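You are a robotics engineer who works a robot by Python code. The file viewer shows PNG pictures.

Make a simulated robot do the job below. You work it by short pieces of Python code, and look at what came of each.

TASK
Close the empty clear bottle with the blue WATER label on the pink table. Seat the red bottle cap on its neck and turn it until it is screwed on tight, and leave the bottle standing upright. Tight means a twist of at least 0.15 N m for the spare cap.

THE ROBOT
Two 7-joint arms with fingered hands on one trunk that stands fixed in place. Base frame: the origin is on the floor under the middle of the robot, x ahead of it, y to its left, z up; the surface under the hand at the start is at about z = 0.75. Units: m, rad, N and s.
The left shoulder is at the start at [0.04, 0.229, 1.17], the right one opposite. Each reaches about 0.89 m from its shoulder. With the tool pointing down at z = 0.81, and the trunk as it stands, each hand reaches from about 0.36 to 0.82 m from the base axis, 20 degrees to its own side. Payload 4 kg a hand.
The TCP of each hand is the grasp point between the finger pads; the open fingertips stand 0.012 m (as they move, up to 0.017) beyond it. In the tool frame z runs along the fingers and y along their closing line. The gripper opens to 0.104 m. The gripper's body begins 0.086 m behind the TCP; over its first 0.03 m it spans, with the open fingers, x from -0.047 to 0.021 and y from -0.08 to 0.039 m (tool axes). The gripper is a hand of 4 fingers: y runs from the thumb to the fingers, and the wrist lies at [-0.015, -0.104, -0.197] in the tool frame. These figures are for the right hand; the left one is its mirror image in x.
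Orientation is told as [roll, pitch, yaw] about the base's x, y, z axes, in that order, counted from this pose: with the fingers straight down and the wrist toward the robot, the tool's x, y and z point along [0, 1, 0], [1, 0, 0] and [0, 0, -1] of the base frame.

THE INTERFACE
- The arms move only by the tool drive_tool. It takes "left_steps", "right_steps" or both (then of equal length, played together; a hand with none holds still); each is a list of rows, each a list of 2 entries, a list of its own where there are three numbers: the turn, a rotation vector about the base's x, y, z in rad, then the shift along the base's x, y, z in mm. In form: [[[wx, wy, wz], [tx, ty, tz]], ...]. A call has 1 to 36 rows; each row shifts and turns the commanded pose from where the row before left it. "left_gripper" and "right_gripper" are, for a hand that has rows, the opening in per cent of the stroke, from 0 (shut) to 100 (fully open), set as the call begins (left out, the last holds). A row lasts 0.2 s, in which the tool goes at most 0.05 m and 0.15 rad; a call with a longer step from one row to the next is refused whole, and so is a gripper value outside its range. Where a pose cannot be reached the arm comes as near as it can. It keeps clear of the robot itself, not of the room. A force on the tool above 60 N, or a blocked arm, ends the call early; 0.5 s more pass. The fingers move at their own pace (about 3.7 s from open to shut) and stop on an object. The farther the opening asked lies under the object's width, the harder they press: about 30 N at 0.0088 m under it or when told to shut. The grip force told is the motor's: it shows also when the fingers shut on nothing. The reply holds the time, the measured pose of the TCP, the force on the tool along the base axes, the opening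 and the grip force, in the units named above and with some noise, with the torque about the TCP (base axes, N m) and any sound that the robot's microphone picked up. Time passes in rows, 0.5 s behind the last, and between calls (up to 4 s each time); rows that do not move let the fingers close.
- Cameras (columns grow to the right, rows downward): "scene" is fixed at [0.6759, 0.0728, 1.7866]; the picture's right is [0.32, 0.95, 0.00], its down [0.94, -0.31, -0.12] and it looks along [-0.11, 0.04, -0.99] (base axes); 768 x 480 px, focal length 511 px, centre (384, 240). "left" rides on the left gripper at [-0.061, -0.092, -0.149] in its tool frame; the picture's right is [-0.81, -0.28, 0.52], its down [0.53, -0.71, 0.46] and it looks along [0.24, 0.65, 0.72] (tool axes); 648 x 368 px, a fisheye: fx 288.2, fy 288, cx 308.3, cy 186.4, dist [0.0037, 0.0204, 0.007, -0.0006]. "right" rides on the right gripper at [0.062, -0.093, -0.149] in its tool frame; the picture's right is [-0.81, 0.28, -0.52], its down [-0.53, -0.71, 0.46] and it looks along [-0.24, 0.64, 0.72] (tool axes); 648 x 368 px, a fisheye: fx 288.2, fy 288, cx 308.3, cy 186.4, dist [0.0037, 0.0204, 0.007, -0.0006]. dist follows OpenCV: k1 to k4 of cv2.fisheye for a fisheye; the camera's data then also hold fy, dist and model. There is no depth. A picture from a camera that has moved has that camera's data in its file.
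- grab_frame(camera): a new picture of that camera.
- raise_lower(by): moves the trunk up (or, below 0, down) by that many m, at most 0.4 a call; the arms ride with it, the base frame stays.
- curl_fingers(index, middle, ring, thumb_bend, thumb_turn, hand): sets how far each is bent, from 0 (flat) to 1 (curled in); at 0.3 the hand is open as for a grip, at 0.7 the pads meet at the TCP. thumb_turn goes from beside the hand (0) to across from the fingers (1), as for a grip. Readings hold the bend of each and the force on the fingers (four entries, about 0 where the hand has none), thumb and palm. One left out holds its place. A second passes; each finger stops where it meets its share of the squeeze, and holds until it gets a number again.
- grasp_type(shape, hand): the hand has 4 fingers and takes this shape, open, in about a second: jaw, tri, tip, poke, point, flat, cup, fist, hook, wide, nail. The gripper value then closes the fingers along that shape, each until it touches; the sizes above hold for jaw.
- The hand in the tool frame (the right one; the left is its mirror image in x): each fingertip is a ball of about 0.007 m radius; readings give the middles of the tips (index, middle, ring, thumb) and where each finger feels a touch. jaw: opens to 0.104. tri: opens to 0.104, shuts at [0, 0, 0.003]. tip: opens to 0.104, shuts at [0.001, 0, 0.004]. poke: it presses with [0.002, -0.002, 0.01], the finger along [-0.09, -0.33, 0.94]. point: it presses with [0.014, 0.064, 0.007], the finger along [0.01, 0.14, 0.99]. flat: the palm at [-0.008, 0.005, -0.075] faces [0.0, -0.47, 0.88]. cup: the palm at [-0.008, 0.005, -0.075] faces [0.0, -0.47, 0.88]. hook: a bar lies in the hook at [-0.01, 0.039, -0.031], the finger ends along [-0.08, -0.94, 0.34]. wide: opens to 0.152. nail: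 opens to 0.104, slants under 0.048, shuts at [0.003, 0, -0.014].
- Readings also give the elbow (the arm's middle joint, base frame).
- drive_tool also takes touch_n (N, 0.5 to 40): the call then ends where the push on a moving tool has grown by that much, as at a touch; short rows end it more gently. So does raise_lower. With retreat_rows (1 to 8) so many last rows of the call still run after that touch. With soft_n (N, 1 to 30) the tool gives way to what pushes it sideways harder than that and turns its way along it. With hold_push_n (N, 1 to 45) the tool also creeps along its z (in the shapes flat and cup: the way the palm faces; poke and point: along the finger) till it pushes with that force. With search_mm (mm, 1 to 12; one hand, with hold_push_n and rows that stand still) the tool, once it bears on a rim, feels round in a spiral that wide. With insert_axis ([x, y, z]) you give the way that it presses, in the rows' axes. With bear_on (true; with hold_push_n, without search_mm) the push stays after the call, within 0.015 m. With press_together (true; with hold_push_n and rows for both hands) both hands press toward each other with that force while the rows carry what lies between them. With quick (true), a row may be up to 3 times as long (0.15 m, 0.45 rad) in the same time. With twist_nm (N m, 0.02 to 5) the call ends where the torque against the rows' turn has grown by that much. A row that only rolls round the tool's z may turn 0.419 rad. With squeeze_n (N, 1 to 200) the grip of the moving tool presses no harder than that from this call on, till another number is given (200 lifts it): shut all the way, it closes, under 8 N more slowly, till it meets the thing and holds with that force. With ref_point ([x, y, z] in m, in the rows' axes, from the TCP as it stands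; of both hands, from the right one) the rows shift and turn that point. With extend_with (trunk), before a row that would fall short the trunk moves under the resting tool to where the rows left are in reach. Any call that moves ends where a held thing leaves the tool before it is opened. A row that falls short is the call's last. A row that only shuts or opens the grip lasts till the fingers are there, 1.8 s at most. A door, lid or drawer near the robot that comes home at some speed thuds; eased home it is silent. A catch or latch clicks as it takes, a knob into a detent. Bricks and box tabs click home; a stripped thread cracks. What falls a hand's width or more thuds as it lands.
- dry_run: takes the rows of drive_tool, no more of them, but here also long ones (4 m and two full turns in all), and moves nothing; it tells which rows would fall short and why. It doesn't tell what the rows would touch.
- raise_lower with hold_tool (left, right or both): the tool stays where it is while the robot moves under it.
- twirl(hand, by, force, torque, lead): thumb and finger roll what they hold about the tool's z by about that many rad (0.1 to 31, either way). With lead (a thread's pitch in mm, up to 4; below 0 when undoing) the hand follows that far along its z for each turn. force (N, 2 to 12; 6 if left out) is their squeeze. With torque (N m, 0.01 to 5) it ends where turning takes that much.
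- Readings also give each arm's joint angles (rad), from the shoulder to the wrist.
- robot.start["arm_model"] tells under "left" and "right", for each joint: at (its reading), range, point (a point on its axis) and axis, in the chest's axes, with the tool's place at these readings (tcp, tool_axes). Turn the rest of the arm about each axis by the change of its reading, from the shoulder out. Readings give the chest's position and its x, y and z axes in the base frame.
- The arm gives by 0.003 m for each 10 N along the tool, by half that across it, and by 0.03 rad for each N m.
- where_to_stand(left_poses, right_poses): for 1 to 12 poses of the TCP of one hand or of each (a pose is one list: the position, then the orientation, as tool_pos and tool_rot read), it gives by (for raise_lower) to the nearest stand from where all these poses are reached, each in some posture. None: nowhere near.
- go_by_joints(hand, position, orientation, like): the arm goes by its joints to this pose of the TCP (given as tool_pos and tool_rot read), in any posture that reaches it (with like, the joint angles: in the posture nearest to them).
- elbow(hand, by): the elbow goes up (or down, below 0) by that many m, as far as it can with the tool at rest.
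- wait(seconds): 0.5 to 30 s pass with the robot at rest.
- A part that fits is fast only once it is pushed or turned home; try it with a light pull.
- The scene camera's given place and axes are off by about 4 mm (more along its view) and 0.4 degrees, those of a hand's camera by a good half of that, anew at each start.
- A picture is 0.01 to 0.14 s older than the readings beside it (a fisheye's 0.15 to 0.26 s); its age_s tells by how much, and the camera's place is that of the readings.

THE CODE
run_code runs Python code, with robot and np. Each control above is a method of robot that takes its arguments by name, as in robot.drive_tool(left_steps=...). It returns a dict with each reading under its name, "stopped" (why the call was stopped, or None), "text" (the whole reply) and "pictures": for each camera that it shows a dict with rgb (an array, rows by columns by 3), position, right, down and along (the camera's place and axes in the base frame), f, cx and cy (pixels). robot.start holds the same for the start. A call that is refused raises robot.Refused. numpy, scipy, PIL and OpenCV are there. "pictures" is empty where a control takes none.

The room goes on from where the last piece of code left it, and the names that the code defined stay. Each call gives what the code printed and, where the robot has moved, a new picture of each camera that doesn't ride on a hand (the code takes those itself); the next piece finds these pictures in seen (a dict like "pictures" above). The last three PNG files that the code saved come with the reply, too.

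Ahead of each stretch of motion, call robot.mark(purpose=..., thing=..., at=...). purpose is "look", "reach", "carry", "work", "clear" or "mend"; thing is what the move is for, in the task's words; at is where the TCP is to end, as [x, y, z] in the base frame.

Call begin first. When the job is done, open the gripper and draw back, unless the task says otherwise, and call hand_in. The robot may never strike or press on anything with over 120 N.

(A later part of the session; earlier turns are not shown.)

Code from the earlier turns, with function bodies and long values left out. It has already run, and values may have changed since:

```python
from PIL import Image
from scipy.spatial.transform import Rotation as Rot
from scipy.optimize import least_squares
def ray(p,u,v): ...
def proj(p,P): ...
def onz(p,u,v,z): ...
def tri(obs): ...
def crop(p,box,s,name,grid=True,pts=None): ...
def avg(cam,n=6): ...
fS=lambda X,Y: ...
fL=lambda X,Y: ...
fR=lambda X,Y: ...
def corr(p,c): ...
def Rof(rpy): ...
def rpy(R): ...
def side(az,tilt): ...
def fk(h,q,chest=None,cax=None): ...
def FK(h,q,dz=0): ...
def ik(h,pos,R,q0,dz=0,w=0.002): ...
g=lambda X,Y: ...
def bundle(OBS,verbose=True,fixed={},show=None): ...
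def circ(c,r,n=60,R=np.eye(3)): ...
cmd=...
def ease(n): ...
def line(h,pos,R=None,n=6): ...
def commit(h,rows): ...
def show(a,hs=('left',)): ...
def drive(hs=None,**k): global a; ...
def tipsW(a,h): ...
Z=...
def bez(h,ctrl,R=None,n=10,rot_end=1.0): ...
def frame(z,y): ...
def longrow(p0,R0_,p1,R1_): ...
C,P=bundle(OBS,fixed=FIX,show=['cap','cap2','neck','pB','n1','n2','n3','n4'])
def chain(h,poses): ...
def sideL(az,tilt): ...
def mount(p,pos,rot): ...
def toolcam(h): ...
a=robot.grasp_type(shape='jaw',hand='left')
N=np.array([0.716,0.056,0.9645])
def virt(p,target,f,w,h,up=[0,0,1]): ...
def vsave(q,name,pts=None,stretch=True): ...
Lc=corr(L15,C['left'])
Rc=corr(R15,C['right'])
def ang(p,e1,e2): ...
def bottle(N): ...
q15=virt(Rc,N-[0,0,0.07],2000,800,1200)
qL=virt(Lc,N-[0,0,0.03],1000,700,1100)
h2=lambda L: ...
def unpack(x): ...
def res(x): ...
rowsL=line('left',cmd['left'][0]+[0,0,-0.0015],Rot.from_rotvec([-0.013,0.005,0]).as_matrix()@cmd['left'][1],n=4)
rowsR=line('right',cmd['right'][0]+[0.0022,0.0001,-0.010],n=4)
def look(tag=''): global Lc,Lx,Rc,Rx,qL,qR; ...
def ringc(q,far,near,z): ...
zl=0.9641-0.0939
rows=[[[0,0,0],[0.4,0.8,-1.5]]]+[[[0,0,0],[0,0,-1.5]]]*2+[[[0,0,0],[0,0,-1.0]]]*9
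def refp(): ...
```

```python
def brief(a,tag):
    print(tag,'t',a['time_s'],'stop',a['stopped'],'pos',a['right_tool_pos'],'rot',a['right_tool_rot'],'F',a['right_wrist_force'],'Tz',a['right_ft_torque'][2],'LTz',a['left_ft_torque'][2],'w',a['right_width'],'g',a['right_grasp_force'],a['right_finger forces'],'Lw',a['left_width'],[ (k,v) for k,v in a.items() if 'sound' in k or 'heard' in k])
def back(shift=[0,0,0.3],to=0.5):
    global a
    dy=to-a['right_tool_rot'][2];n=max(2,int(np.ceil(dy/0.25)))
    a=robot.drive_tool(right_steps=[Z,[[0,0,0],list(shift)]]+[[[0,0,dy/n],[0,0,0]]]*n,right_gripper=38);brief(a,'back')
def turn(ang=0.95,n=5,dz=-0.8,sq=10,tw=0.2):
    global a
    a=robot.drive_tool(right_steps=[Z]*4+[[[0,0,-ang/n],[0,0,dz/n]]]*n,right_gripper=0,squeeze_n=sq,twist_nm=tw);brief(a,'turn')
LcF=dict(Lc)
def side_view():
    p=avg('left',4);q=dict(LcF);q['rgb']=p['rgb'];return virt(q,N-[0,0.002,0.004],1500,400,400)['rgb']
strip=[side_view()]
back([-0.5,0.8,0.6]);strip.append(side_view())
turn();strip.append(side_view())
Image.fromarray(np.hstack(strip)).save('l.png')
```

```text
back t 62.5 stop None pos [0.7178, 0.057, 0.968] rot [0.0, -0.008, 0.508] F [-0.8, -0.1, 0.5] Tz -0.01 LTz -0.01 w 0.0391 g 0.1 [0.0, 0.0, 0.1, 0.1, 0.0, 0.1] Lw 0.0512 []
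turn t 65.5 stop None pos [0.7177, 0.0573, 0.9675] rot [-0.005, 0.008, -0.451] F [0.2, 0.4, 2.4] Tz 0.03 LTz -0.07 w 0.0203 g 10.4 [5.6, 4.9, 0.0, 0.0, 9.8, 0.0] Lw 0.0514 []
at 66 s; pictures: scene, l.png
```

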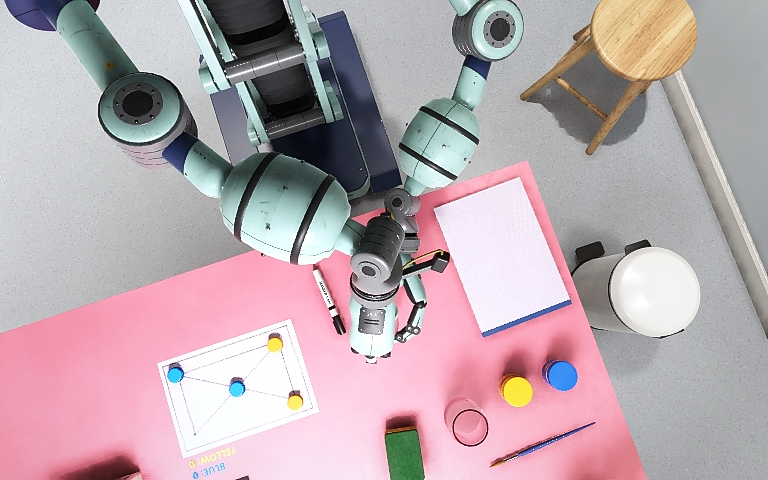

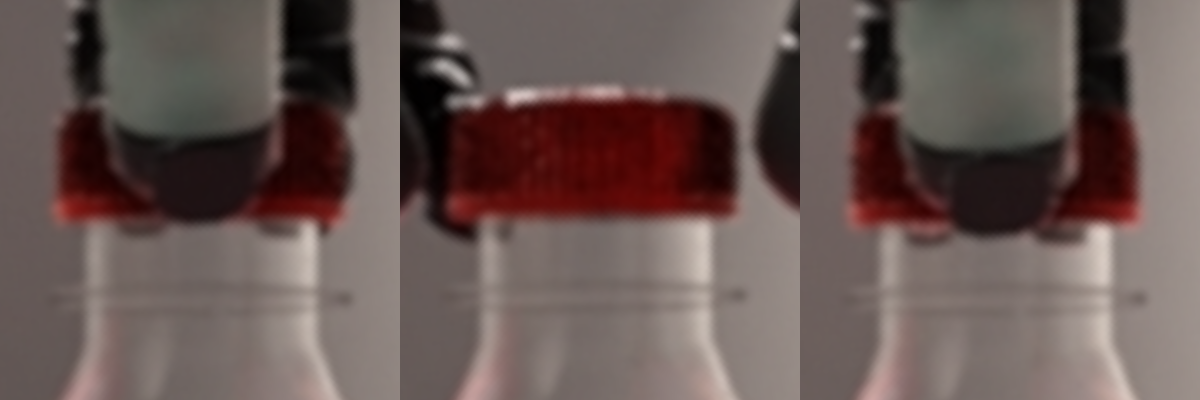

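```python
strip=[]
for i in range(3):
    back([0,0,0.9 if i==0 else 0.35])
    if a['stopped']: break
    turn();strip.append(side_view())
    if a['stopped'] or abs(a['right_ft_torque'][2])>0.1: break
print(a['text'])
Image.fromarray(np.hstack(strip)).save('l.png')
```

```text
back t 68.3 stop None pos [0.7182, 0.0549, 0.9672] rot [-0.002, 0.0, 0.508] F [0.4, 0.0, 0.1] Tz 0.01 LTz -0.01 w 0.0369 g 0.0 [0.1, 0.0, 0.0, 0.0, 0.0, 0.0] Lw 0.0514 []
turn t 71.4 stop None pos [0.7186, 0.0554, 0.9665] rot [-0.003, 0.007, -0.445] F [-0.1, -0.2, 1.4] Tz 0.01 LTz -0.01 w 0.0222 g 7.8 [4.9, 2.2, 0.0, 0.0, 7.9, 0.0] Lw 0.0514 []
back t 74.1 stop None pos [0.7195, 0.0557, 0.9676] rot [-0.007, 0.0, 0.505] F [0.9, 0.7, 0.9] Tz 0.02 LTz -0.01 w 0.0387 g 0.1 [0.0, 0.0, 0.0, 0.0, 0.0, 0.0] Lw 0.0517 []
turn t 77.3 stop None pos [0.7169, 0.0561, 0.9667] rot [-0.011, 0.005, -0.45] F [1.3, -1.2, 1.2] Tz 0.05 LTz -0.04 w 0.021 g 9.9 [6.7, 4.2, 0.0, 0.0, 9.8, 0.0] Lw 0.0515 []
back t 80.0 stop None pos [0.719, 0.0555, 0.9664] rot [0.002, 0.0, 0.505] F [-0.2, -0.4, 0.3] Tz 0.0 LTz -0.05 w 0.0392 g 0.2 [0.0, 0.1, 0.1, 0.0, 0.0, 0.0] Lw 0.0515 []
turn t 83.2 stop None pos [0.718, 0.0573, 0.9662] rot [-0.005, 0.004, -0.456] F [-0.5, -0.5, 0.9] Tz 0.05 LTz -0.01 w 0.0248 g 10.1 [3.9, 4.2, 0.0, 0.1, 9.1, 0.1] Lw 0.0512 []
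time_s: 83.2
left_tool_pos: [0.7223, 0.0532, 0.8628]
left_tool_rot: [-1.365, 0.01, 0.577]
left_wrist_force: [0.4, 0.1, 3.1]
left_ft_torque: [0.02, -0.02, -0.01]
left_width: 0.0512
left_grasp_force: 15.0
left_shape: jaw
left_bend: [0.52, 0.51, 0.5, 0.49, 1.0]
left_finger forces: [9.0, 4.1, 2.2, 0.0, 13.8, 0.0]
left_fingertips: [[-0.0056, 0.0311, 0.0042], [0.0115, 0.0322, 0.0037], [0.0273, 0.0337, 0.0005], [-0.0001, -0.0375, 0.0028]]
left_touch: [[-0.0053, 0.0266, 0.0037], [0.011, 0.0267, 0.0028], [0.0269, 0.0285, -0.0012], [-0.0002, -0.0331, -0.001]]
left_joint angles: [0.991, 0.52, -1.473, 1.356, 2.505, 0.543, 0.182]
left_elbow: [0.3033, 0.3764, 0.9979]
right_tool_pos: [0.718, 0.0573, 0.9662]
right_tool_rot: [-0.005, 0.004, -0.456]
right_wrist_force: [-0.5, -0.5, 0.9]
right_ft_torque: [-0.02, 0.06, 0.05]
right_width: 0.0248
right_grasp_force: 10.1
right_shape: tri
right_bend: [0.6, 0.61, 1.0, 0.61, 1.0]
right_finger forces: [3.9, 4.2, 0.0, 0.1, 9.1, 0.1]
right_fingertips: [[0.0087, 0.0194, 0.0031], [-0.0085, 0.0187, 0.0045], [-0.0261, -0.0038, -0.0661], [-0.0002, -0.018, 0.0028]]
right_touch: [[0.0067, 0.0156, 0.0033], [-0.0072, 0.0144, 0.004], -, [-0.0002, -0.0127, 0.0028]]
right_joint angles: [1.632, -0.218, -1.737, 0.63, -2.032, 1.358, -1.758]
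right_elbow: [0.3678, -0.1257, 1.1821]
right joints allow a turn about the tool's z of: [0.0, -1.047]
trunk travel left (down, up): [-0.376, 0.131]
chest position: [0.0156, -0.0007, 1.1697]
chest axes: [[0.9999, 0.0, -0.0132], [0.0, 1.0, 0.0001], [0.0132, -0.0001, 0.9999]]
at 83 s; pictures: scene, l.png
```

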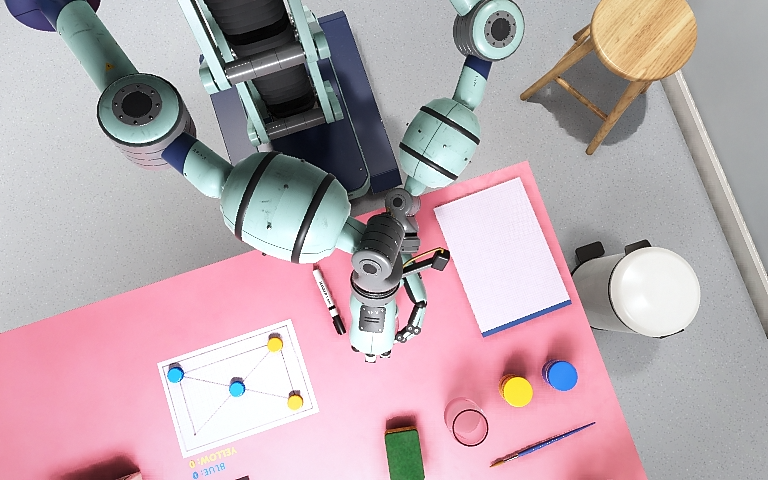

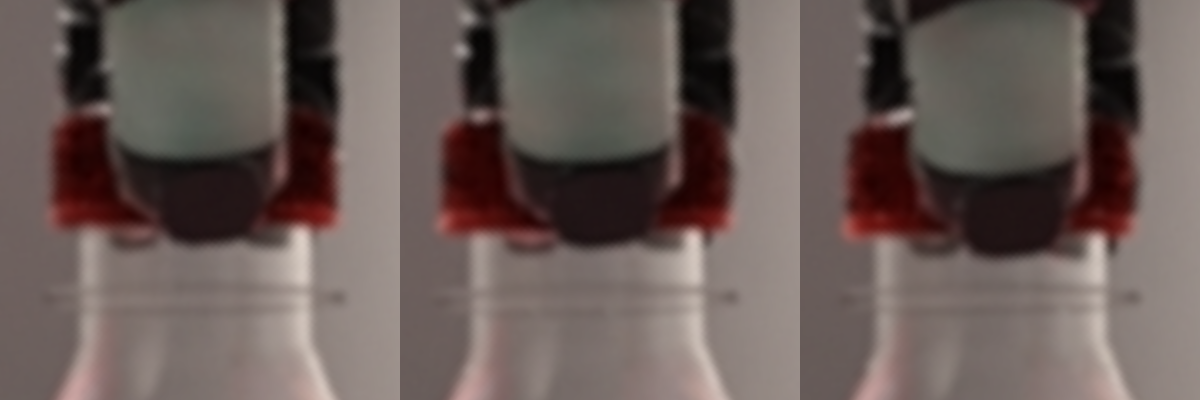

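```python
look()
```

```text
at 83 s; pictures: l.png, r.png, a.png
```

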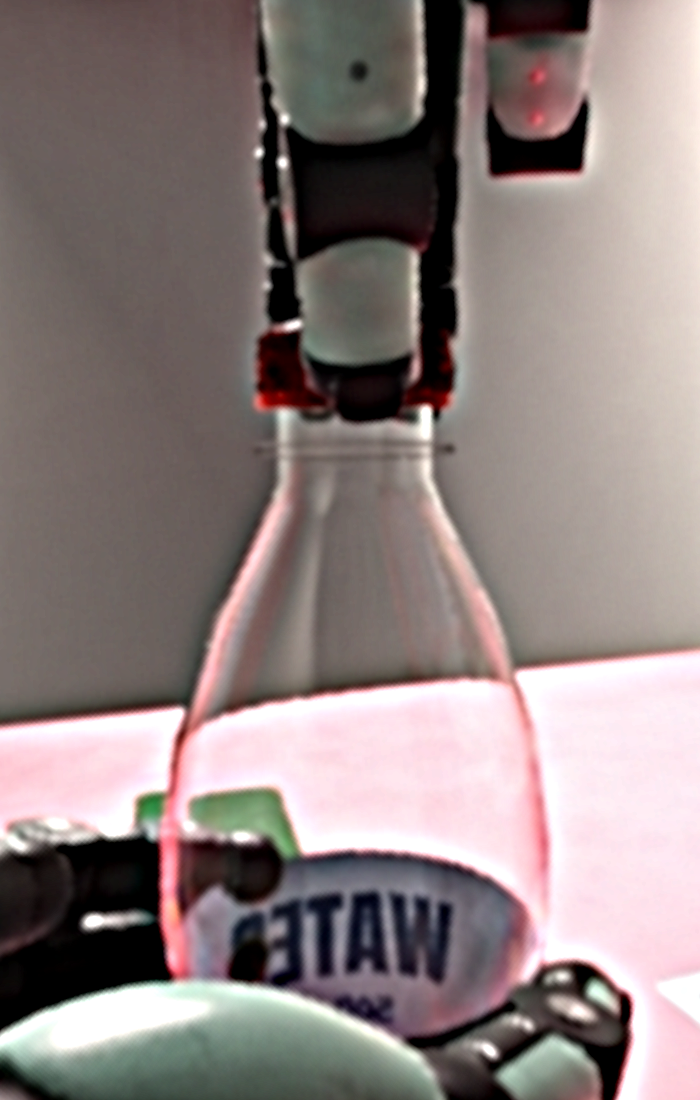

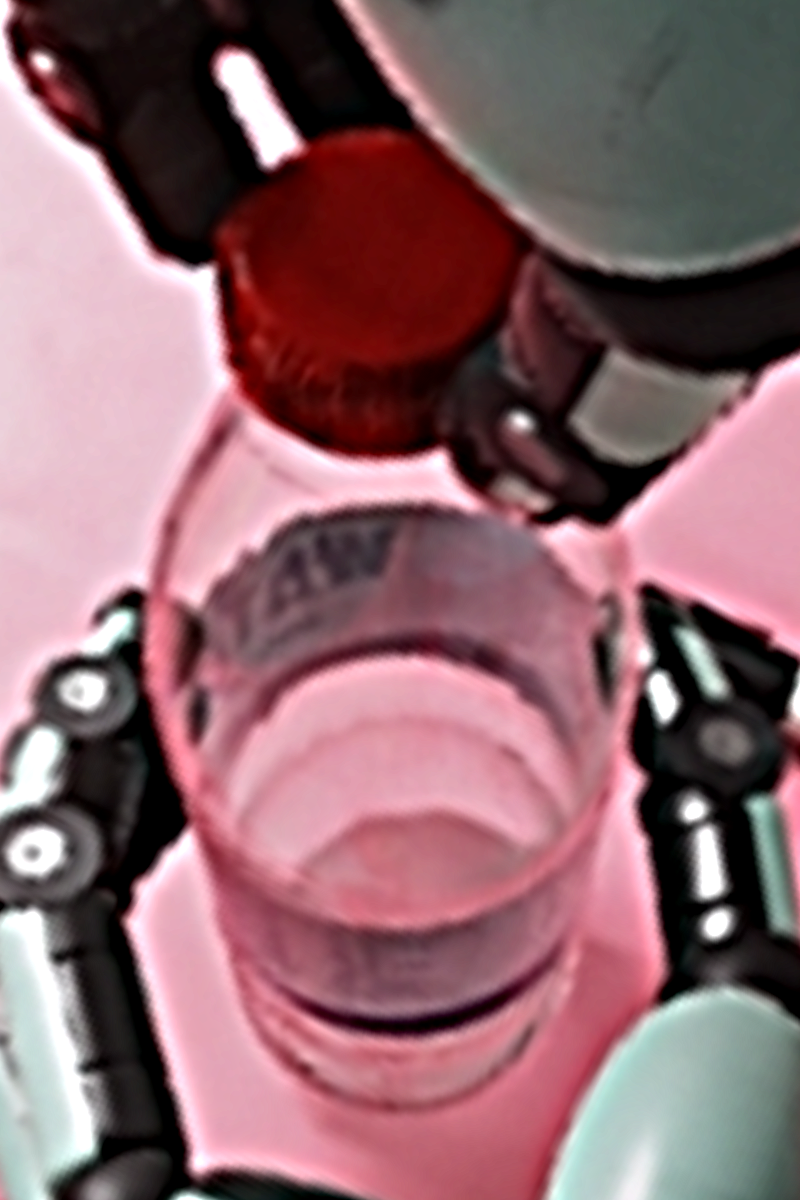

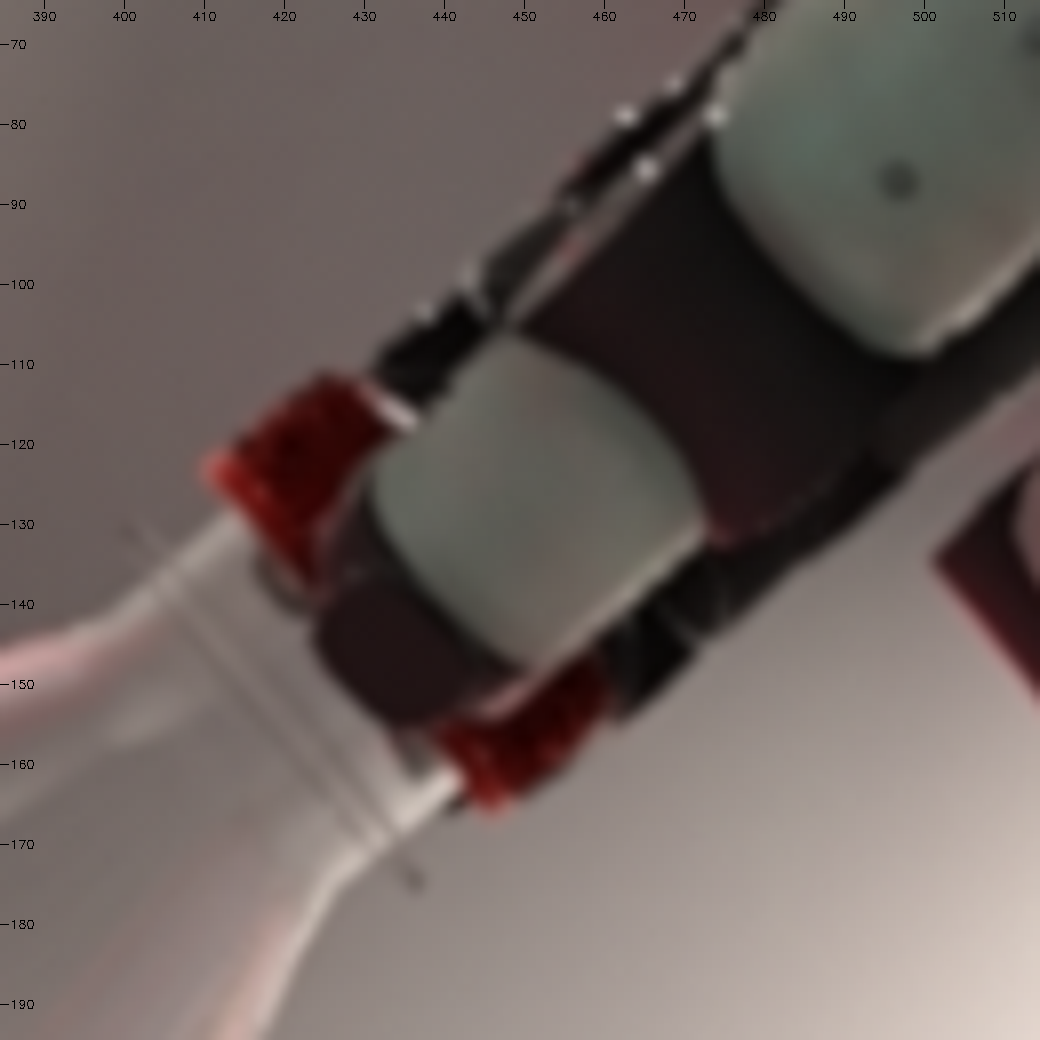

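```python
strip=[]
for i in range(4):
    back([0.5,0,1.2] if i==0 else [0,0,0.4])
    if a['stopped']: break
    turn();strip.append(side_view())
    if a['stopped'] or abs(a['right_ft_torque'][2])>0.1: break
print(a['text'])
Image.fromarray(np.hstack(strip)).save('l.png')
```

```text
back t 85.7 stop None pos [0.7179, 0.0582, 0.9668] rot [-0.003, 0.001, 0.512] F [-1.0, -0.4, -0.5] Tz 0.0 LTz 0.0 w 0.0398 g 0.1 [0.0, 0.0, 0.1, 0.1, 0.1, 0.0] Lw 0.0511 []
turn t 89.0 stop None pos [0.7182, 0.0578, 0.9673] rot [-0.008, 0.001, -0.445] F [0.4, 0.5, 1.5] Tz 0.04 LTz -0.05 w 0.022 g 9.8 [4.3, 4.6, 0.0, 0.0, 9.2, 0.0] Lw 0.0511 []
back t 91.7 stop None pos [0.7178, 0.0556, 0.9669] rot [-0.003, -0.005, 0.509] F [0.1, 0.2, 0.1] Tz -0.06 LTz 0.06 w 0.0389 g 0.2 [0.0, 0.2, 0.0, 0.0, 0.1, 0.0] Lw 0.0512 []
turn t 94.8 stop None pos [0.7188, 0.0565, 0.9652] rot [-0.002, 0.004, -0.453] F [2.2, 0.2, -1.0] Tz 0.03 LTz -0.03 w 0.0226 g 10.4 [6.1, 4.2, 0.1, 0.0, 9.2, 0.1] Lw 0.0515 []
back t 97.5 stop None pos [0.7192, 0.0567, 0.9651] rot [0.0, -0.004, 0.512] F [0.4, 0.3, -0.1] Tz 0.0 LTz -0.01 w 0.0393 g 0.0 [0.1, 0.0, 0.0, 0.1, 0.1, 0.0] Lw 0.0512 []
turn t 100.6 stop None pos [0.7191, 0.0568, 0.9649] rot [-0.008, 0.006, -0.454] F [-0.4, -0.6, 0.5] Tz 0.08 LTz -0.01 w 0.0226 g 9.7 [4.5, 3.9, 0.0, 0.0, 8.6, 0.1] Lw 0.0512 []
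back t 103.4 stop None pos [0.7187, 0.057, 0.9653] rot [-0.005, -0.002, 0.512] F [-0.3, -0.5, 0.7] Tz -0.03 LTz 0.0 w 0.0381 g 0.1 [0.0, 0.0, 0.0, 0.0, 0.0, 0.1] Lw 0.052 []
turn t 106.5 stop None pos [0.7179, 0.0564, 0.9637] rot [-0.003, 0.005, -0.447] F [0.3, 0.2, -0.2] Tz 0.03 LTz -0.02 w 0.0221 g 10.1 [5.6, 5.3, 0.0, 0.0, 9.8, 0.1] Lw 0.0519 []
time_s: 106.5
left_tool_pos: [0.7222, 0.0534, 0.8624]
left_tool_rot: [-1.366, 0.011, 0.576]
left_wrist_force: [-0.7, 1.1, 1.3]
left_ft_torque: [0.04, -0.03, -0.02]
left_width: 0.0519
left_grasp_force: 14.7
left_shape: jaw
left_bend: [0.52, 0.51, 0.5, 0.5, 1.0]
left_finger forces: [8.5, 4.2, 2.2, 0.1, 14.0, 0.0]
left_fingertips: [[-0.006, 0.03, 0.0038], [0.0109, 0.0321, 0.0042], [0.0267, 0.0328, -0.0002], [-0.0005, -0.037, 0.0038]]
left_touch: [[-0.0055, 0.0262, 0.0029], [0.0112, 0.0268, 0.0034], [0.0271, 0.028, -0.0014], [-0.0003, -0.0329, -0.0014]]
left_joint angles: [0.993, 0.522, -1.473, 1.358, 2.508, 0.543, 0.178]
left_elbow: [0.3044, 0.3753, 0.9991]
right_tool_pos: [0.7179, 0.0564, 0.9637]
right_tool_rot: [-0.003, 0.005, -0.447]
right_wrist_force: [0.3, 0.2, -0.2]
right_ft_torque: [0.02, 0.01, 0.03]
right_width: 0.0221
right_grasp_force: 10.1
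right_shape: tri
right_bend: [0.62, 0.62, 1.0, 0.61, 1.0]
right_finger forces: [5.6, 5.3, 0.0, 0.0, 9.8, 0.1]
right_fingertips: [[0.0091, 0.0184, 0.0037], [-0.0086, 0.0169, 0.0036], [-0.0243, -0.0049, -0.065], [0.0004, -0.021, 0.0034]]
right_touch: [[0.0067, 0.0132, 0.0037], [-0.0064, 0.0126, 0.0034], -, [0.0002, -0.015, 0.0027]]
right_joint angles: [1.627, -0.211, -1.723, 0.642, -2.047, 1.358, -1.761]
right_elbow: [0.3698, -0.1255, 1.1811]
right joints allow a turn about the tool's z of: [0.0, -1.047]
trunk travel left (down, up): [-0.376, 0.131]
chest position: [0.0152, 0.0003, 1.1686]
chest axes: [[0.9999, 0.0, -0.0135], [0.0, 1.0, 0.0], [0.0135, 0.0, 0.9999]]
at 106 s; pictures: scene, l.png
```

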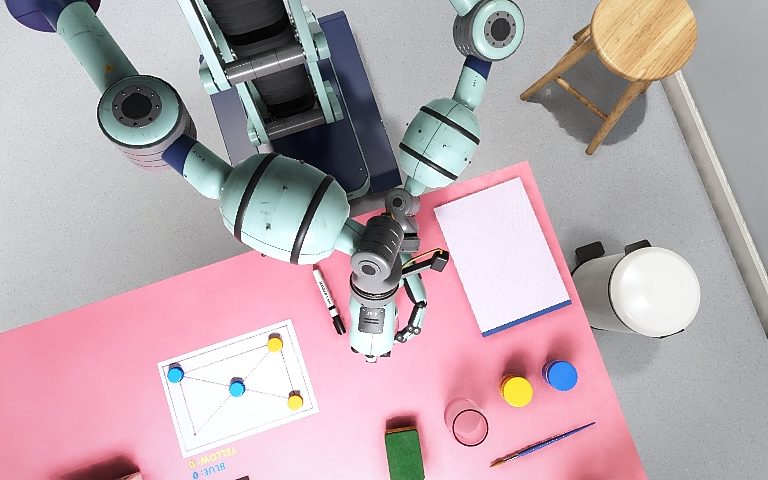

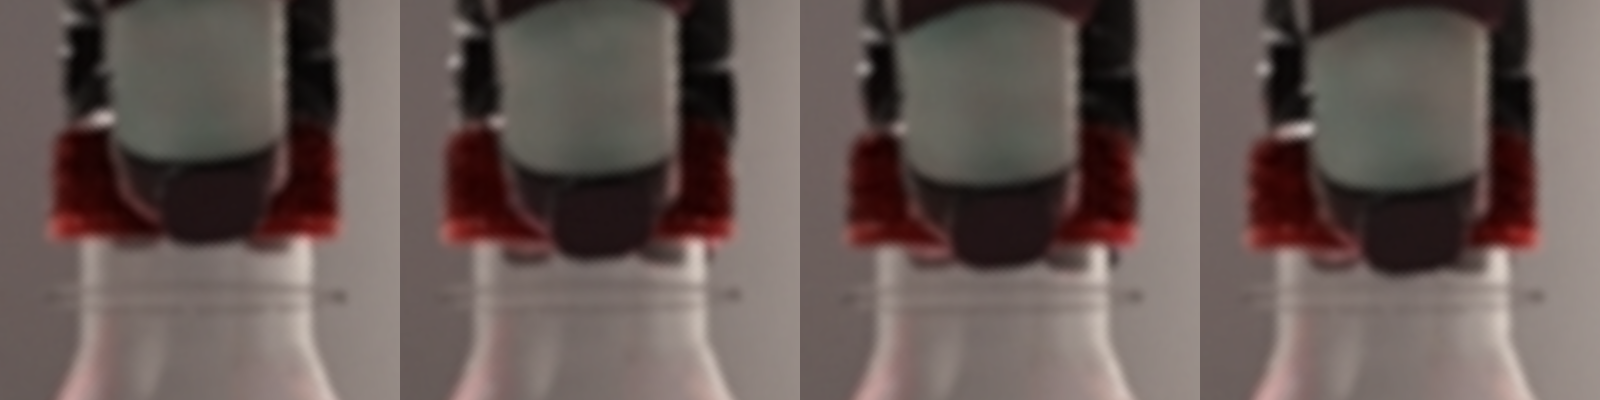

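```python
strip=[]
for i in range(4):
    back([0,0,1.7] if i==0 else [0,0,0.3])
    if a['stopped']: break
    turn(n=7,dz=-0.5,sq=14);strip.append(side_view())
    if a['stopped'] or abs(a['right_ft_torque'][2])>0.1: break
print(a['text'])
Image.fromarray(np.hstack(strip)).save('l.png')
```

```text
back t 109.2 stop None pos [0.7187, 0.0564, 0.9651] rot [0.0, -0.003, 0.509] F [-0.7, 0.5, 0.2] Tz 0.0 LTz 0.02 w 0.0392 g 0.2 [0.0, 0.0, 0.0, 0.1, 0.0, 0.0] Lw 0.0519 []
turn t 112.7 stop None pos [0.719, 0.0557, 0.9644] rot [-0.009, 0.001, -0.443] F [1.1, 0.3, 0.3] Tz 0.1 LTz -0.11 w 0.0231 g 13.6 [5.8, 6.5, 0.1, 0.1, 11.0, 0.0] Lw 0.0519 []
back t 115.5 stop None pos [0.7185, 0.0555, 0.9649] rot [0.0, -0.004, 0.499] F [0.2, -0.4, 0.3] Tz 0.01 LTz 0.01 w 0.04 g 0.1 [0.0, 0.0, 0.0, 0.0, 0.1, 0.0] Lw 0.0515 []
turn t 119.7 stop stopped in row 10 (right hand): the torque grew by the amount asked; the commanded pose is now the measured one pos [0.7185, 0.057, 0.9661] rot [0.0, -0.001, -0.21] F [0.5, 1.2, 0.6] Tz 0.22 LTz -0.17 w 0.0218 g 13.7 [9.8, 5.1, 0.0, 0.1, 12.0, 0.0] Lw 0.046 []
time_s: 119.7
left_tool_pos: [0.722, 0.0527, 0.8637]
left_tool_rot: [-1.366, 0.007, 0.566]
left_wrist_force: [0.2, -1.9, 2.7]
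left_ft_torque: [0.04, -0.08, -0.17]
left_width: 0.046
left_grasp_force: 14.6
left_shape: jaw
left_bend: [0.54, 0.53, 0.51, 0.53, 1.0]
left_finger forces: [9.5, 4.8, 2.1, 0.1, 14.9, 0.0]
left_fingertips: [[-0.0048, 0.0278, 0.0045], [0.0109, 0.0296, 0.0037], [0.0273, 0.0316, 0.0], [0.0005, -0.0354, 0.0031]]
left_touch: [[-0.0046, 0.0239, 0.0008], [0.0115, 0.0247, 0.0017], [0.0268, 0.0269, -0.0015], [-0.0003, -0.0306, -0.0006]]
left_joint angles: [0.986, 0.518, -1.466, 1.347, 2.48, 0.527, 0.194]
left_elbow: [0.302, 0.374, 0.9994]
right_tool_pos: [0.7185, 0.057, 0.9661]
right_tool_rot: [0.0, -0.001, -0.21]
right_wrist_force: [0.5, 1.2, 0.6]
right_ft_torque: [0.07, 0.06, 0.22]
right_width: 0.0218
right_grasp_force: 13.7
right_shape: tri
right_bend: [0.63, 0.62, 1.0, 0.62, 1.0]
right_finger forces: [9.8, 5.1, 0.0, 0.1, 12.0, 0.0]
right_fingertips: [[0.0086, 0.0167, 0.0046], [-0.0091, 0.0177, 0.0038], [-0.026, -0.0042, -0.0662], [-0.0007, -0.0199, 0.0025]]
right_touch: [[0.0054, 0.0126, 0.0043], [-0.0073, 0.0133, 0.0044], -, [-0.0017, -0.0146, 0.0022]]
right_joint angles: [1.62, -0.093, -1.682, 0.822, -2.072, 1.257, -1.906]
right_elbow: [0.3789, -0.1657, 1.1847]
right joints allow a turn about the tool's z of: [0.175, -0.698]
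trunk travel left (down, up): [-0.376, 0.131]
chest position: [0.0149, 0.001, 1.1706]
chest axes: [[0.9999, 0.0, -0.0136], [0.0, 1.0, 0.0003], [0.0136, -0.0003, 0.9999]]
stopped in row 10 (right hand): the torque grew by the amount asked; the commanded pose is now the measured one
at 120 s; pictures: scene, l.png
```

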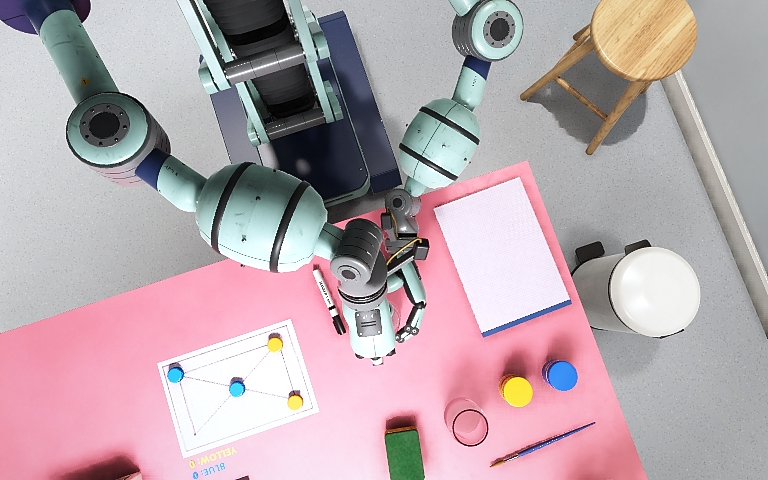

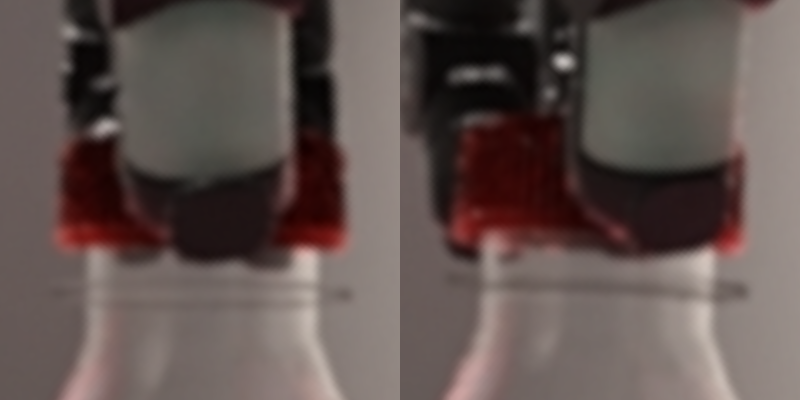

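```python
look()
crop(Lx,(0,0,648,368),2,'a.png',False)
```

```text
at 120 s; pictures: l.png, r.png, a.png
```

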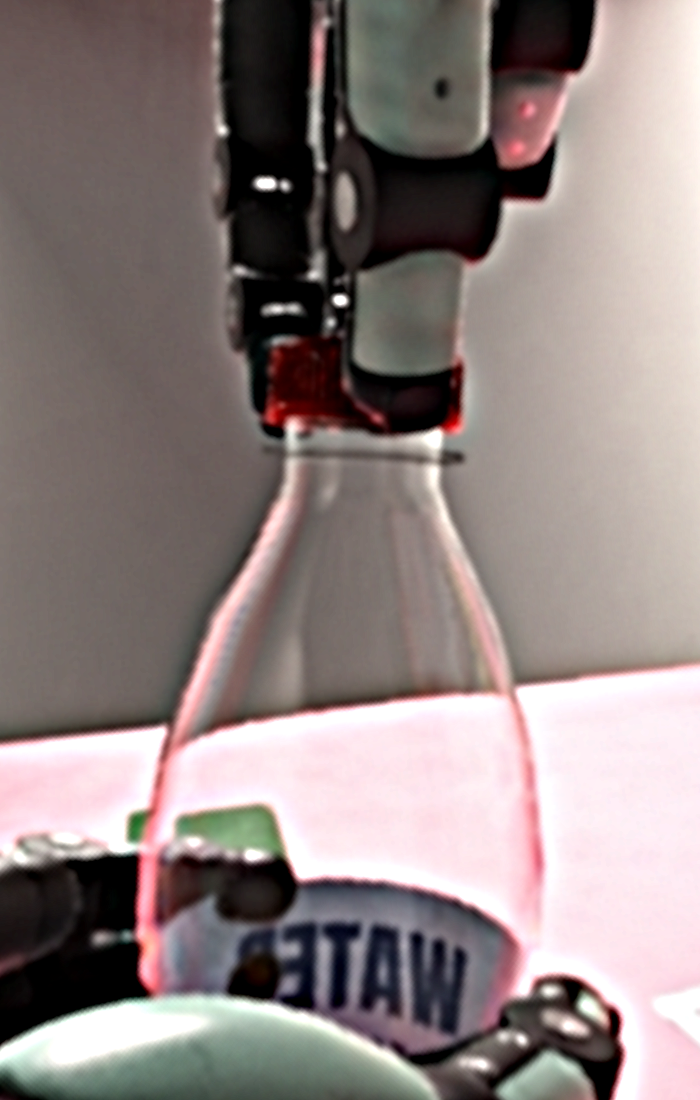

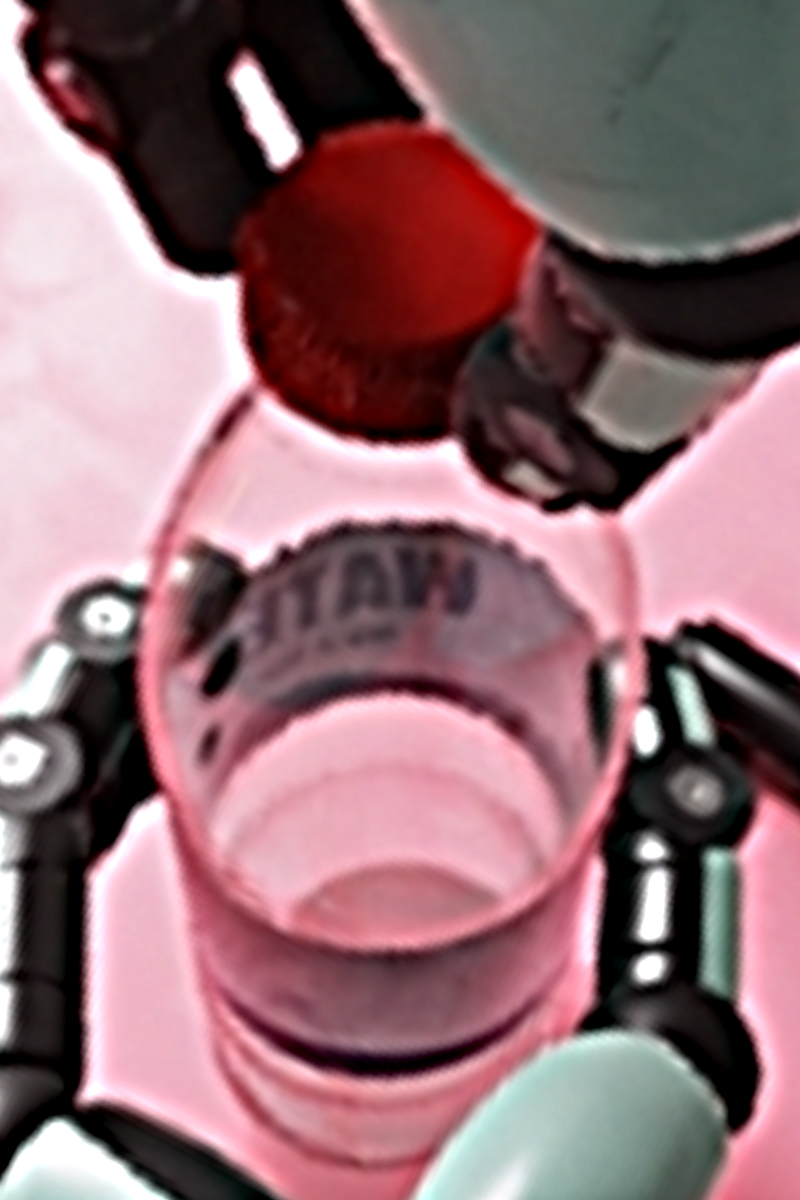

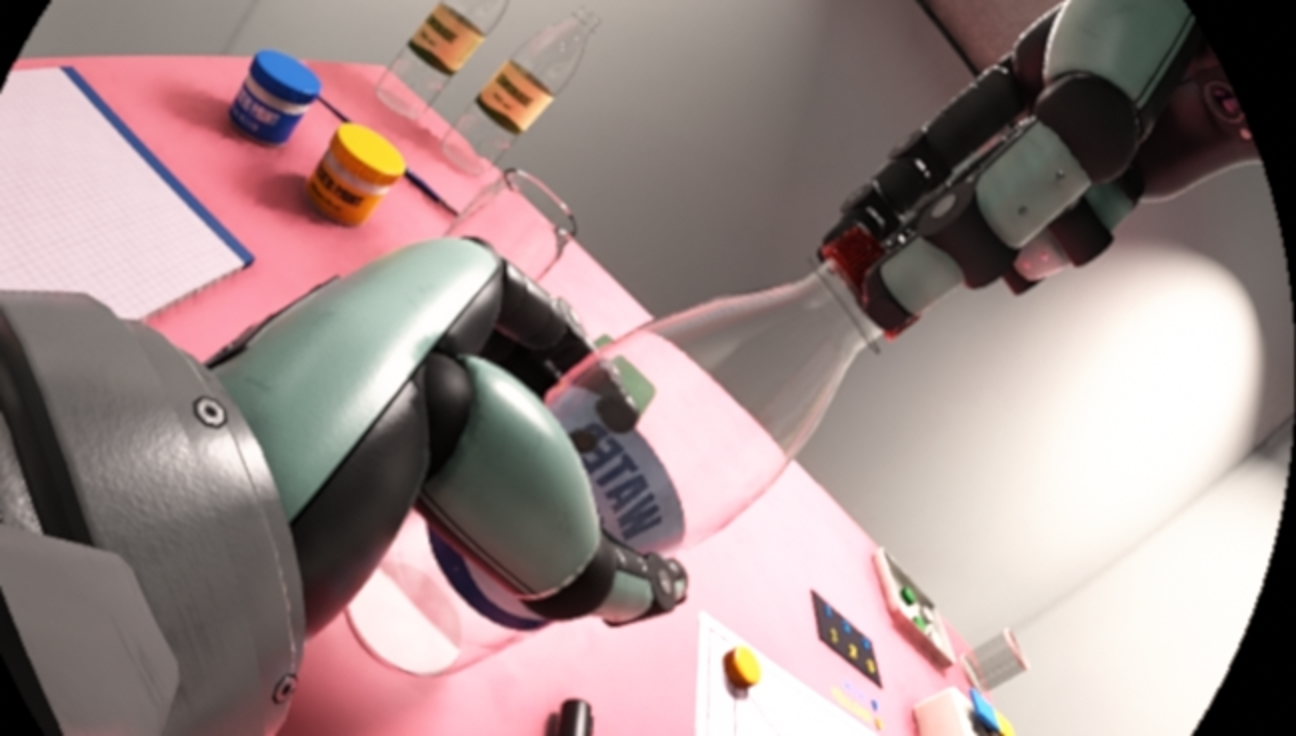

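```python
HS=dict(neck=0,fl=-0.0138,lt=-0.0939,lb=-0.1466,base=-0.2101);RSs=dict(lt=.0307,lb=.0307,base=.0278)
def fitb(D,CEN):
    def res(x):
        c=x[:3];R=Rot.from_rotvec([x[3],x[4],0]).as_matrix();r=[[(x[2]-0.9645)/.0015],x[5:8]/.0014]
        def V(q):
            if q is qR: q=dict(q);q['position']=q['position']+x[5:8]
            return q
        for q,g,pts in D:
            cv=proj(V(q),circ(c+R[:,2]*HS[g],RSs[g],360,R));tg=np.roll(cv,-1,0)-np.roll(cv,1,0);tg/=np.linalg.norm(tg,axis=1)[:,None]
            for p in pts:
                i=np.argmin(((cv-p)**2).sum(1));d=p-cv[i];r.append([(d[0]*tg[i,1]-d[1]*tg[i,0])/q['f']*288/0.5])
        for q,g,p in CEN: r.append((proj(V(q),c+R[:,2]*HS[g])[0]-p)/q['f']*288/0.5)
        return np.concatenate(r)
    s=least_squares(res,np.r_[N,0,0,0,0,0],x_scale=.001,loss='soft_l1');print(np.sqrt(np.mean(s.fun**2)),np.round(s.x,4));return s.x
xb=fitb([(qR,'lt',[(395,520),(300,542),(500,542),(570,600),(380,948),(270,920),(500,915),(580,835)]),
(qR,'lb',[(390,692),(290,725),(490,722),(380,1077),(280,1052),(480,1047)]),(qR,'base',[(370,1166),(290,1143),(235,1085)]),
(qL,'lt',[(340,877),(430,890),(510,940)]),(Lc,'base',h2([(348,610),(380,660),(420,674)]))],[(qL,'fl',(364,454))])
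Rb=Rot.from_rotvec([xb[3],xb[4],0]).as_matrix();mid=xb[:3]-Rb[:,2]*0.101;print('mid',mid,'base',xb[:3]-Rb[:,2]*.2135)
print('in left tool',Rof(a['left_tool_rot']).T@(mid-a['left_tool_pos']))
```

```text
1.3112957481971907 [ 7.166e-01  5.270e-02  9.635e-01  7.160e-02  3.800e-02  3.000e-04
 -3.100e-03 -3.000e-03]
mid [0.7127776  0.05990432 0.8628597 ] base [0.70850643 0.06794534 0.75072876]
in left tool [ 0.00309201 -0.00391482 -0.01061954]
at 120 s; pictures: none, as the robot has not moved
```

```python
robot.mark(purpose='mend',thing='clear bottle with the blue WATER label',at=[0.726,0.046,0.863])
ds=np.diff(ease(6))
rowsL=[[(np.array([-0.066,-0.036,0])*d).tolist(),(np.array([3.9,-6.6,-0.2])*d).tolist()] for d in ds]
rowsR=[[[0,0,0],[0,0,-1.0*d]] for d in ds]
print(robot.dry_run(left_steps=rowsL)['text'].split('\n')[0])
drive(left_steps=rowsL,right_steps=rowsR)
look();crop(Lx,(0,0,648,368),2,'a.png',False)
```

```text
every row is in reach
stopped: None
time_s: 121.2
left_tool_pos: [0.724, 0.0473, 0.8628]
left_tool_rot: [-1.44, 0.014, 0.569]
left_wrist_force: [-1.8, 0.4, 0.1]
left_ft_torque: [0.07, -0.11, -0.19]
left_width: 0.0454
left_grasp_force: 14.9
left_shape: jaw
left_bend: [0.54, 0.53, 0.52, 0.52, 1.0]
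left_finger forces: [8.3, 4.4, 1.8, 0.0, 14.7, 0.0]
left_fingertips: [[-0.0063, 0.0266, 0.0038], [0.0109, 0.0296, 0.0037], [0.0273, 0.0316, 0.0], [0.0005, -0.0354, 0.0031]]
left_touch: [[-0.0048, 0.0234, 0.0027], [0.0112, 0.0249, 0.0019], [0.0272, 0.027, -0.0017], [0.0003, -0.0298, 0.0014]]
left_joint angles: [0.922, 0.478, -1.384, 1.293, 2.321, 0.501, 0.314]
left_elbow: [0.301, 0.3599, 0.9824]
right_tool_pos: [0.7174, 0.0575, 0.9646]
right_tool_rot: [-0.001, -0.002, -0.208]
right_wrist_force: [1.5, -0.2, 1.9]
right_ft_torque: [-0.01, -0.06, 0.21]
right_width: 0.0215
right_grasp_force: 14.1
right_shape: tri
right_bend: [0.63, 0.62, 1.0, 0.62, 1.0]
right_finger forces: [9.6, 6.3, 0.1, 0.0, 11.5, 0.1]
right_fingertips: [[0.0086, 0.0167, 0.0046], [-0.0091, 0.0177, 0.0038], [-0.026, -0.0042, -0.0662], [0.0, -0.0201, 0.003]]
right_touch: [[0.0068, 0.0132, 0.0042], [-0.0068, 0.0141, 0.0043], -, [-0.0003, -0.0151, 0.0025]]
right_joint angles: [1.62, -0.089, -1.684, 0.831, -2.075, 1.255, -1.901]
right_elbow: [0.3768, -0.1689, 1.1835]
left joints allow a turn about the tool's z of: [1.047, -0.349]
right joints allow a turn about the tool's z of: [0.175, -0.698]
chest position: [0.0149, 0.0013, 1.1706]
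at 121 s; pictures: scene, l.png, r.png, a.png
```

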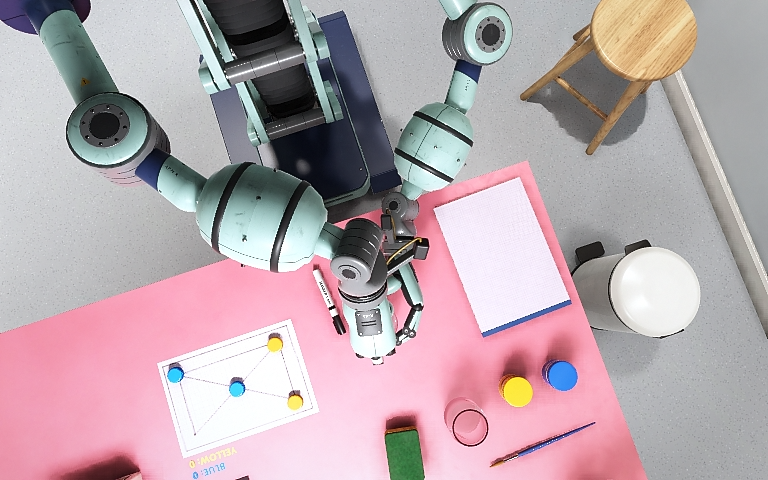

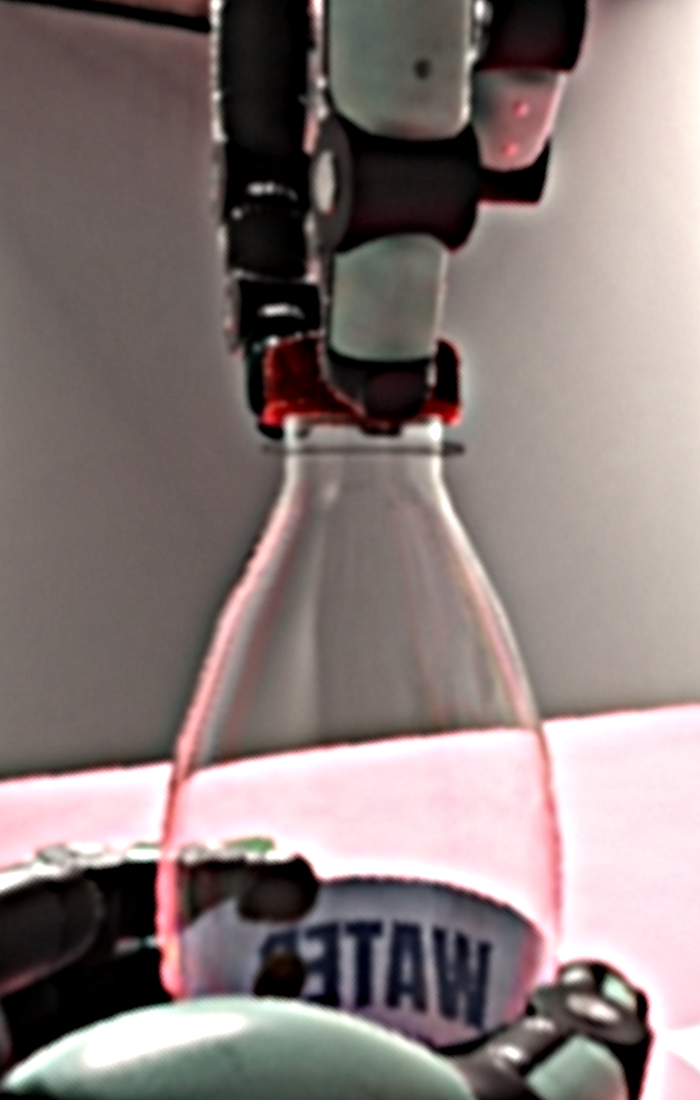

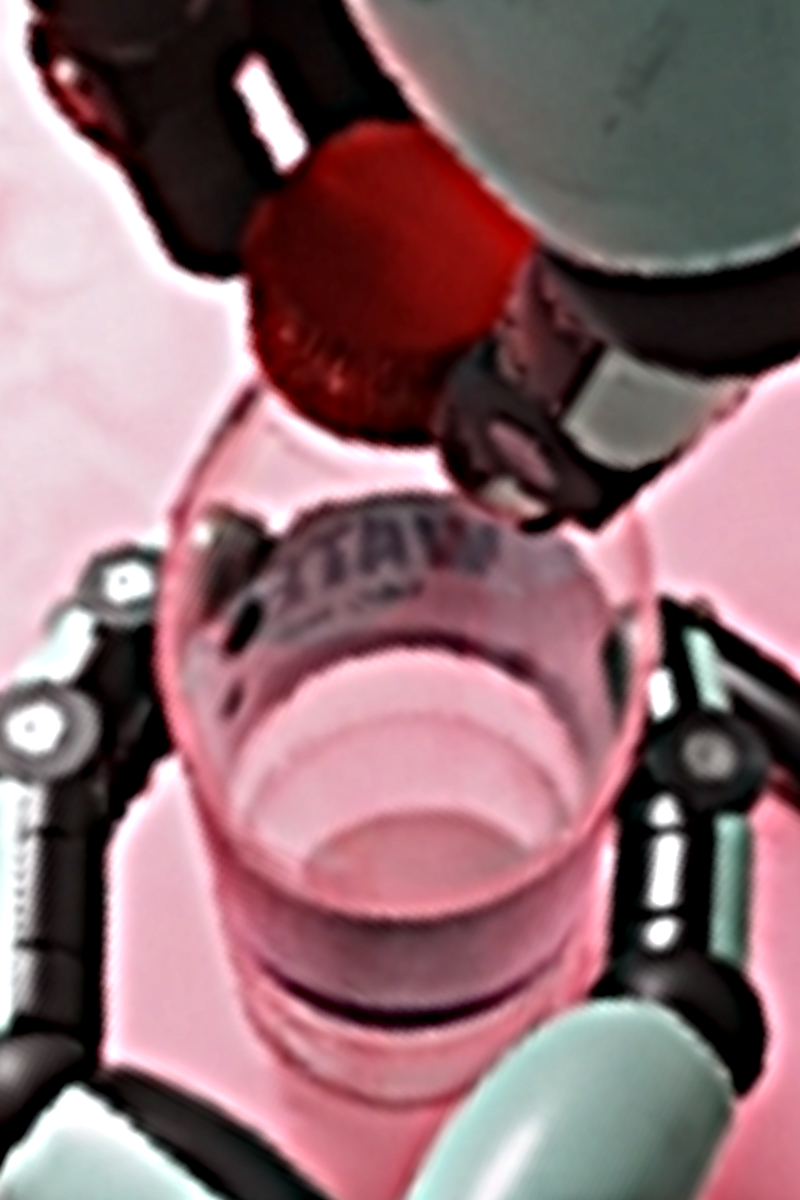

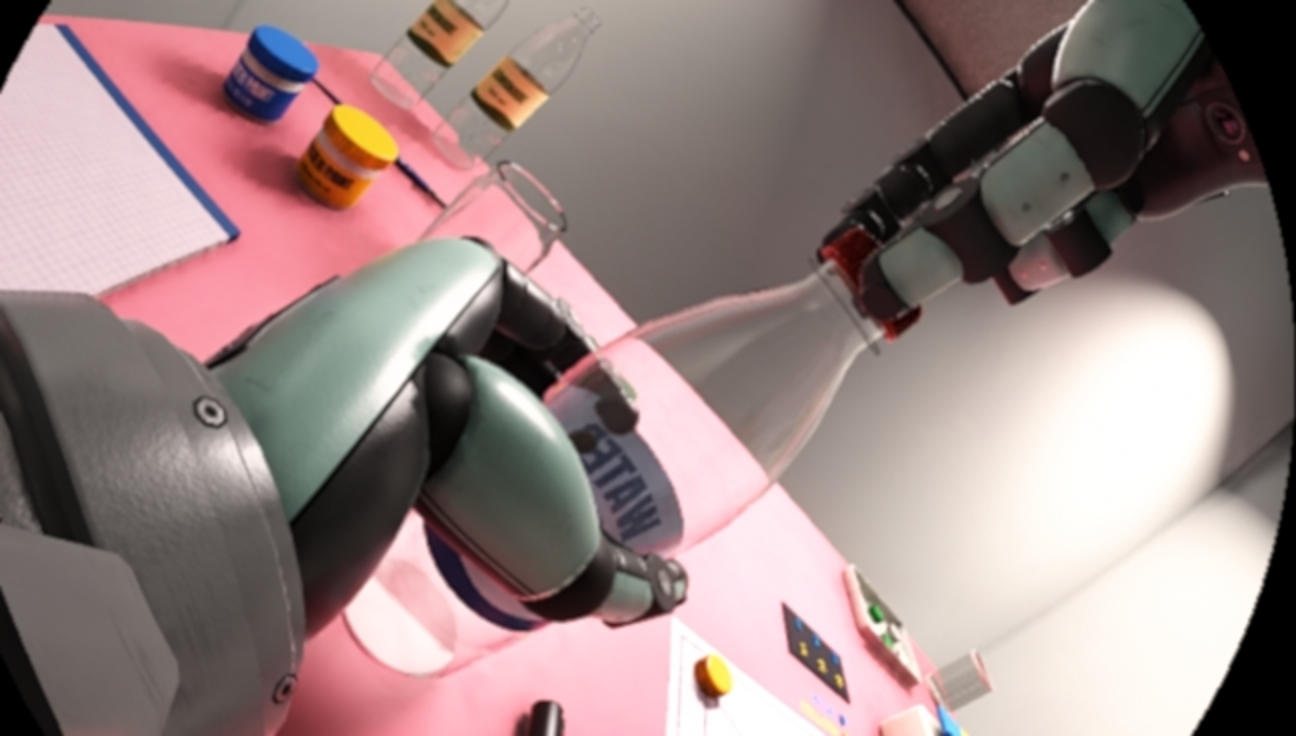

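```python
robot.mark(purpose='work',thing='red bottle cap',at=[0.718,0.057,0.9646])
rowsR=[Z]*2+[[[0,0,-0.04],[0,0,0]]]*6
drive(left_steps=[Z]*8,right_steps=rowsR,left_gripper=0,right_gripper=0,squeeze_n=21,twist_nm=0.07)
look();crop(Lx,(0,0,648,368),2,'a.png',False)
```

```text
stopped: stopped in row 8 (right hand): the torque grew by the amount asked; the commanded pose is now the measured one
time_s: 125.2
left_tool_pos: [0.7258, 0.0469, 0.8627]
left_tool_rot: [-1.442, 0.01, 0.558]
left_wrist_force: [-1.7, 0.0, -1.2]
left_ft_torque: [0.03, -0.13, -0.22]
left_width: 0.0432
left_grasp_force: 21.2
left_shape: jaw
left_bend: [0.55, 0.54, 0.52, 0.55, 1.0]
left_finger forces: [11.9, 5.4, 3.0, 0.0, 20.1, 0.1]
left_fingertips: [[-0.0063, 0.0266, 0.0038], [0.0112, 0.0283, 0.0038], [0.0271, 0.031, -0.0007], [-0.0002, -0.0345, 0.0027]]
left_touch: [[-0.0061, 0.0233, 0.002], [0.011, 0.0238, 0.0022], [0.0273, 0.0254, -0.0016], [-0.0008, -0.0301, 0.0009]]
left_joint angles: [0.918, 0.48, -1.381, 1.292, 2.3, 0.49, 0.326]
left_elbow: [0.2957, 0.3591, 0.9804]
right_tool_pos: [0.7194, 0.0571, 0.9649]
right_tool_rot: [-0.007, 0.0, -0.435]
right_wrist_force: [1.0, 0.5, 0.6]
right_ft_torque: [0.03, -0.02, 0.25]
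right_width: 0.0205
right_grasp_force: 20.5
right_shape: tri
right_bend: [0.64, 0.62, 1.0, 0.62, 1.0]
right_finger forces: [15.1, 8.5, 0.0, 0.0, 19.5, 0.0]
right_fingertips: [[0.0084, 0.0149, 0.0044], [-0.0103, 0.0184, 0.0035], [-0.026, -0.0042, -0.0662], [-0.0009, -0.0198, 0.0028]]
right_touch: [[0.0054, 0.0119, 0.0041], [-0.008, 0.0142, 0.0028], -, [-0.0002, -0.0152, 0.003]]
right_joint angles: [1.614, -0.215, -1.7, 0.632, -2.075, 1.356, -1.78]
right_elbow: [0.3711, -0.1267, 1.1818]
left joints allow a turn about the tool's z of: [1.047, -0.349]
right joints allow a turn about the tool's z of: [0.0, -1.047]
chest position: [0.0151, 0.0014, 1.1706]
stopped in row 8 (right hand): the torque grew by the amount asked; the commanded pose is now the measured one
at 125 s; pictures: scene, l.png, r.png, a.png
```

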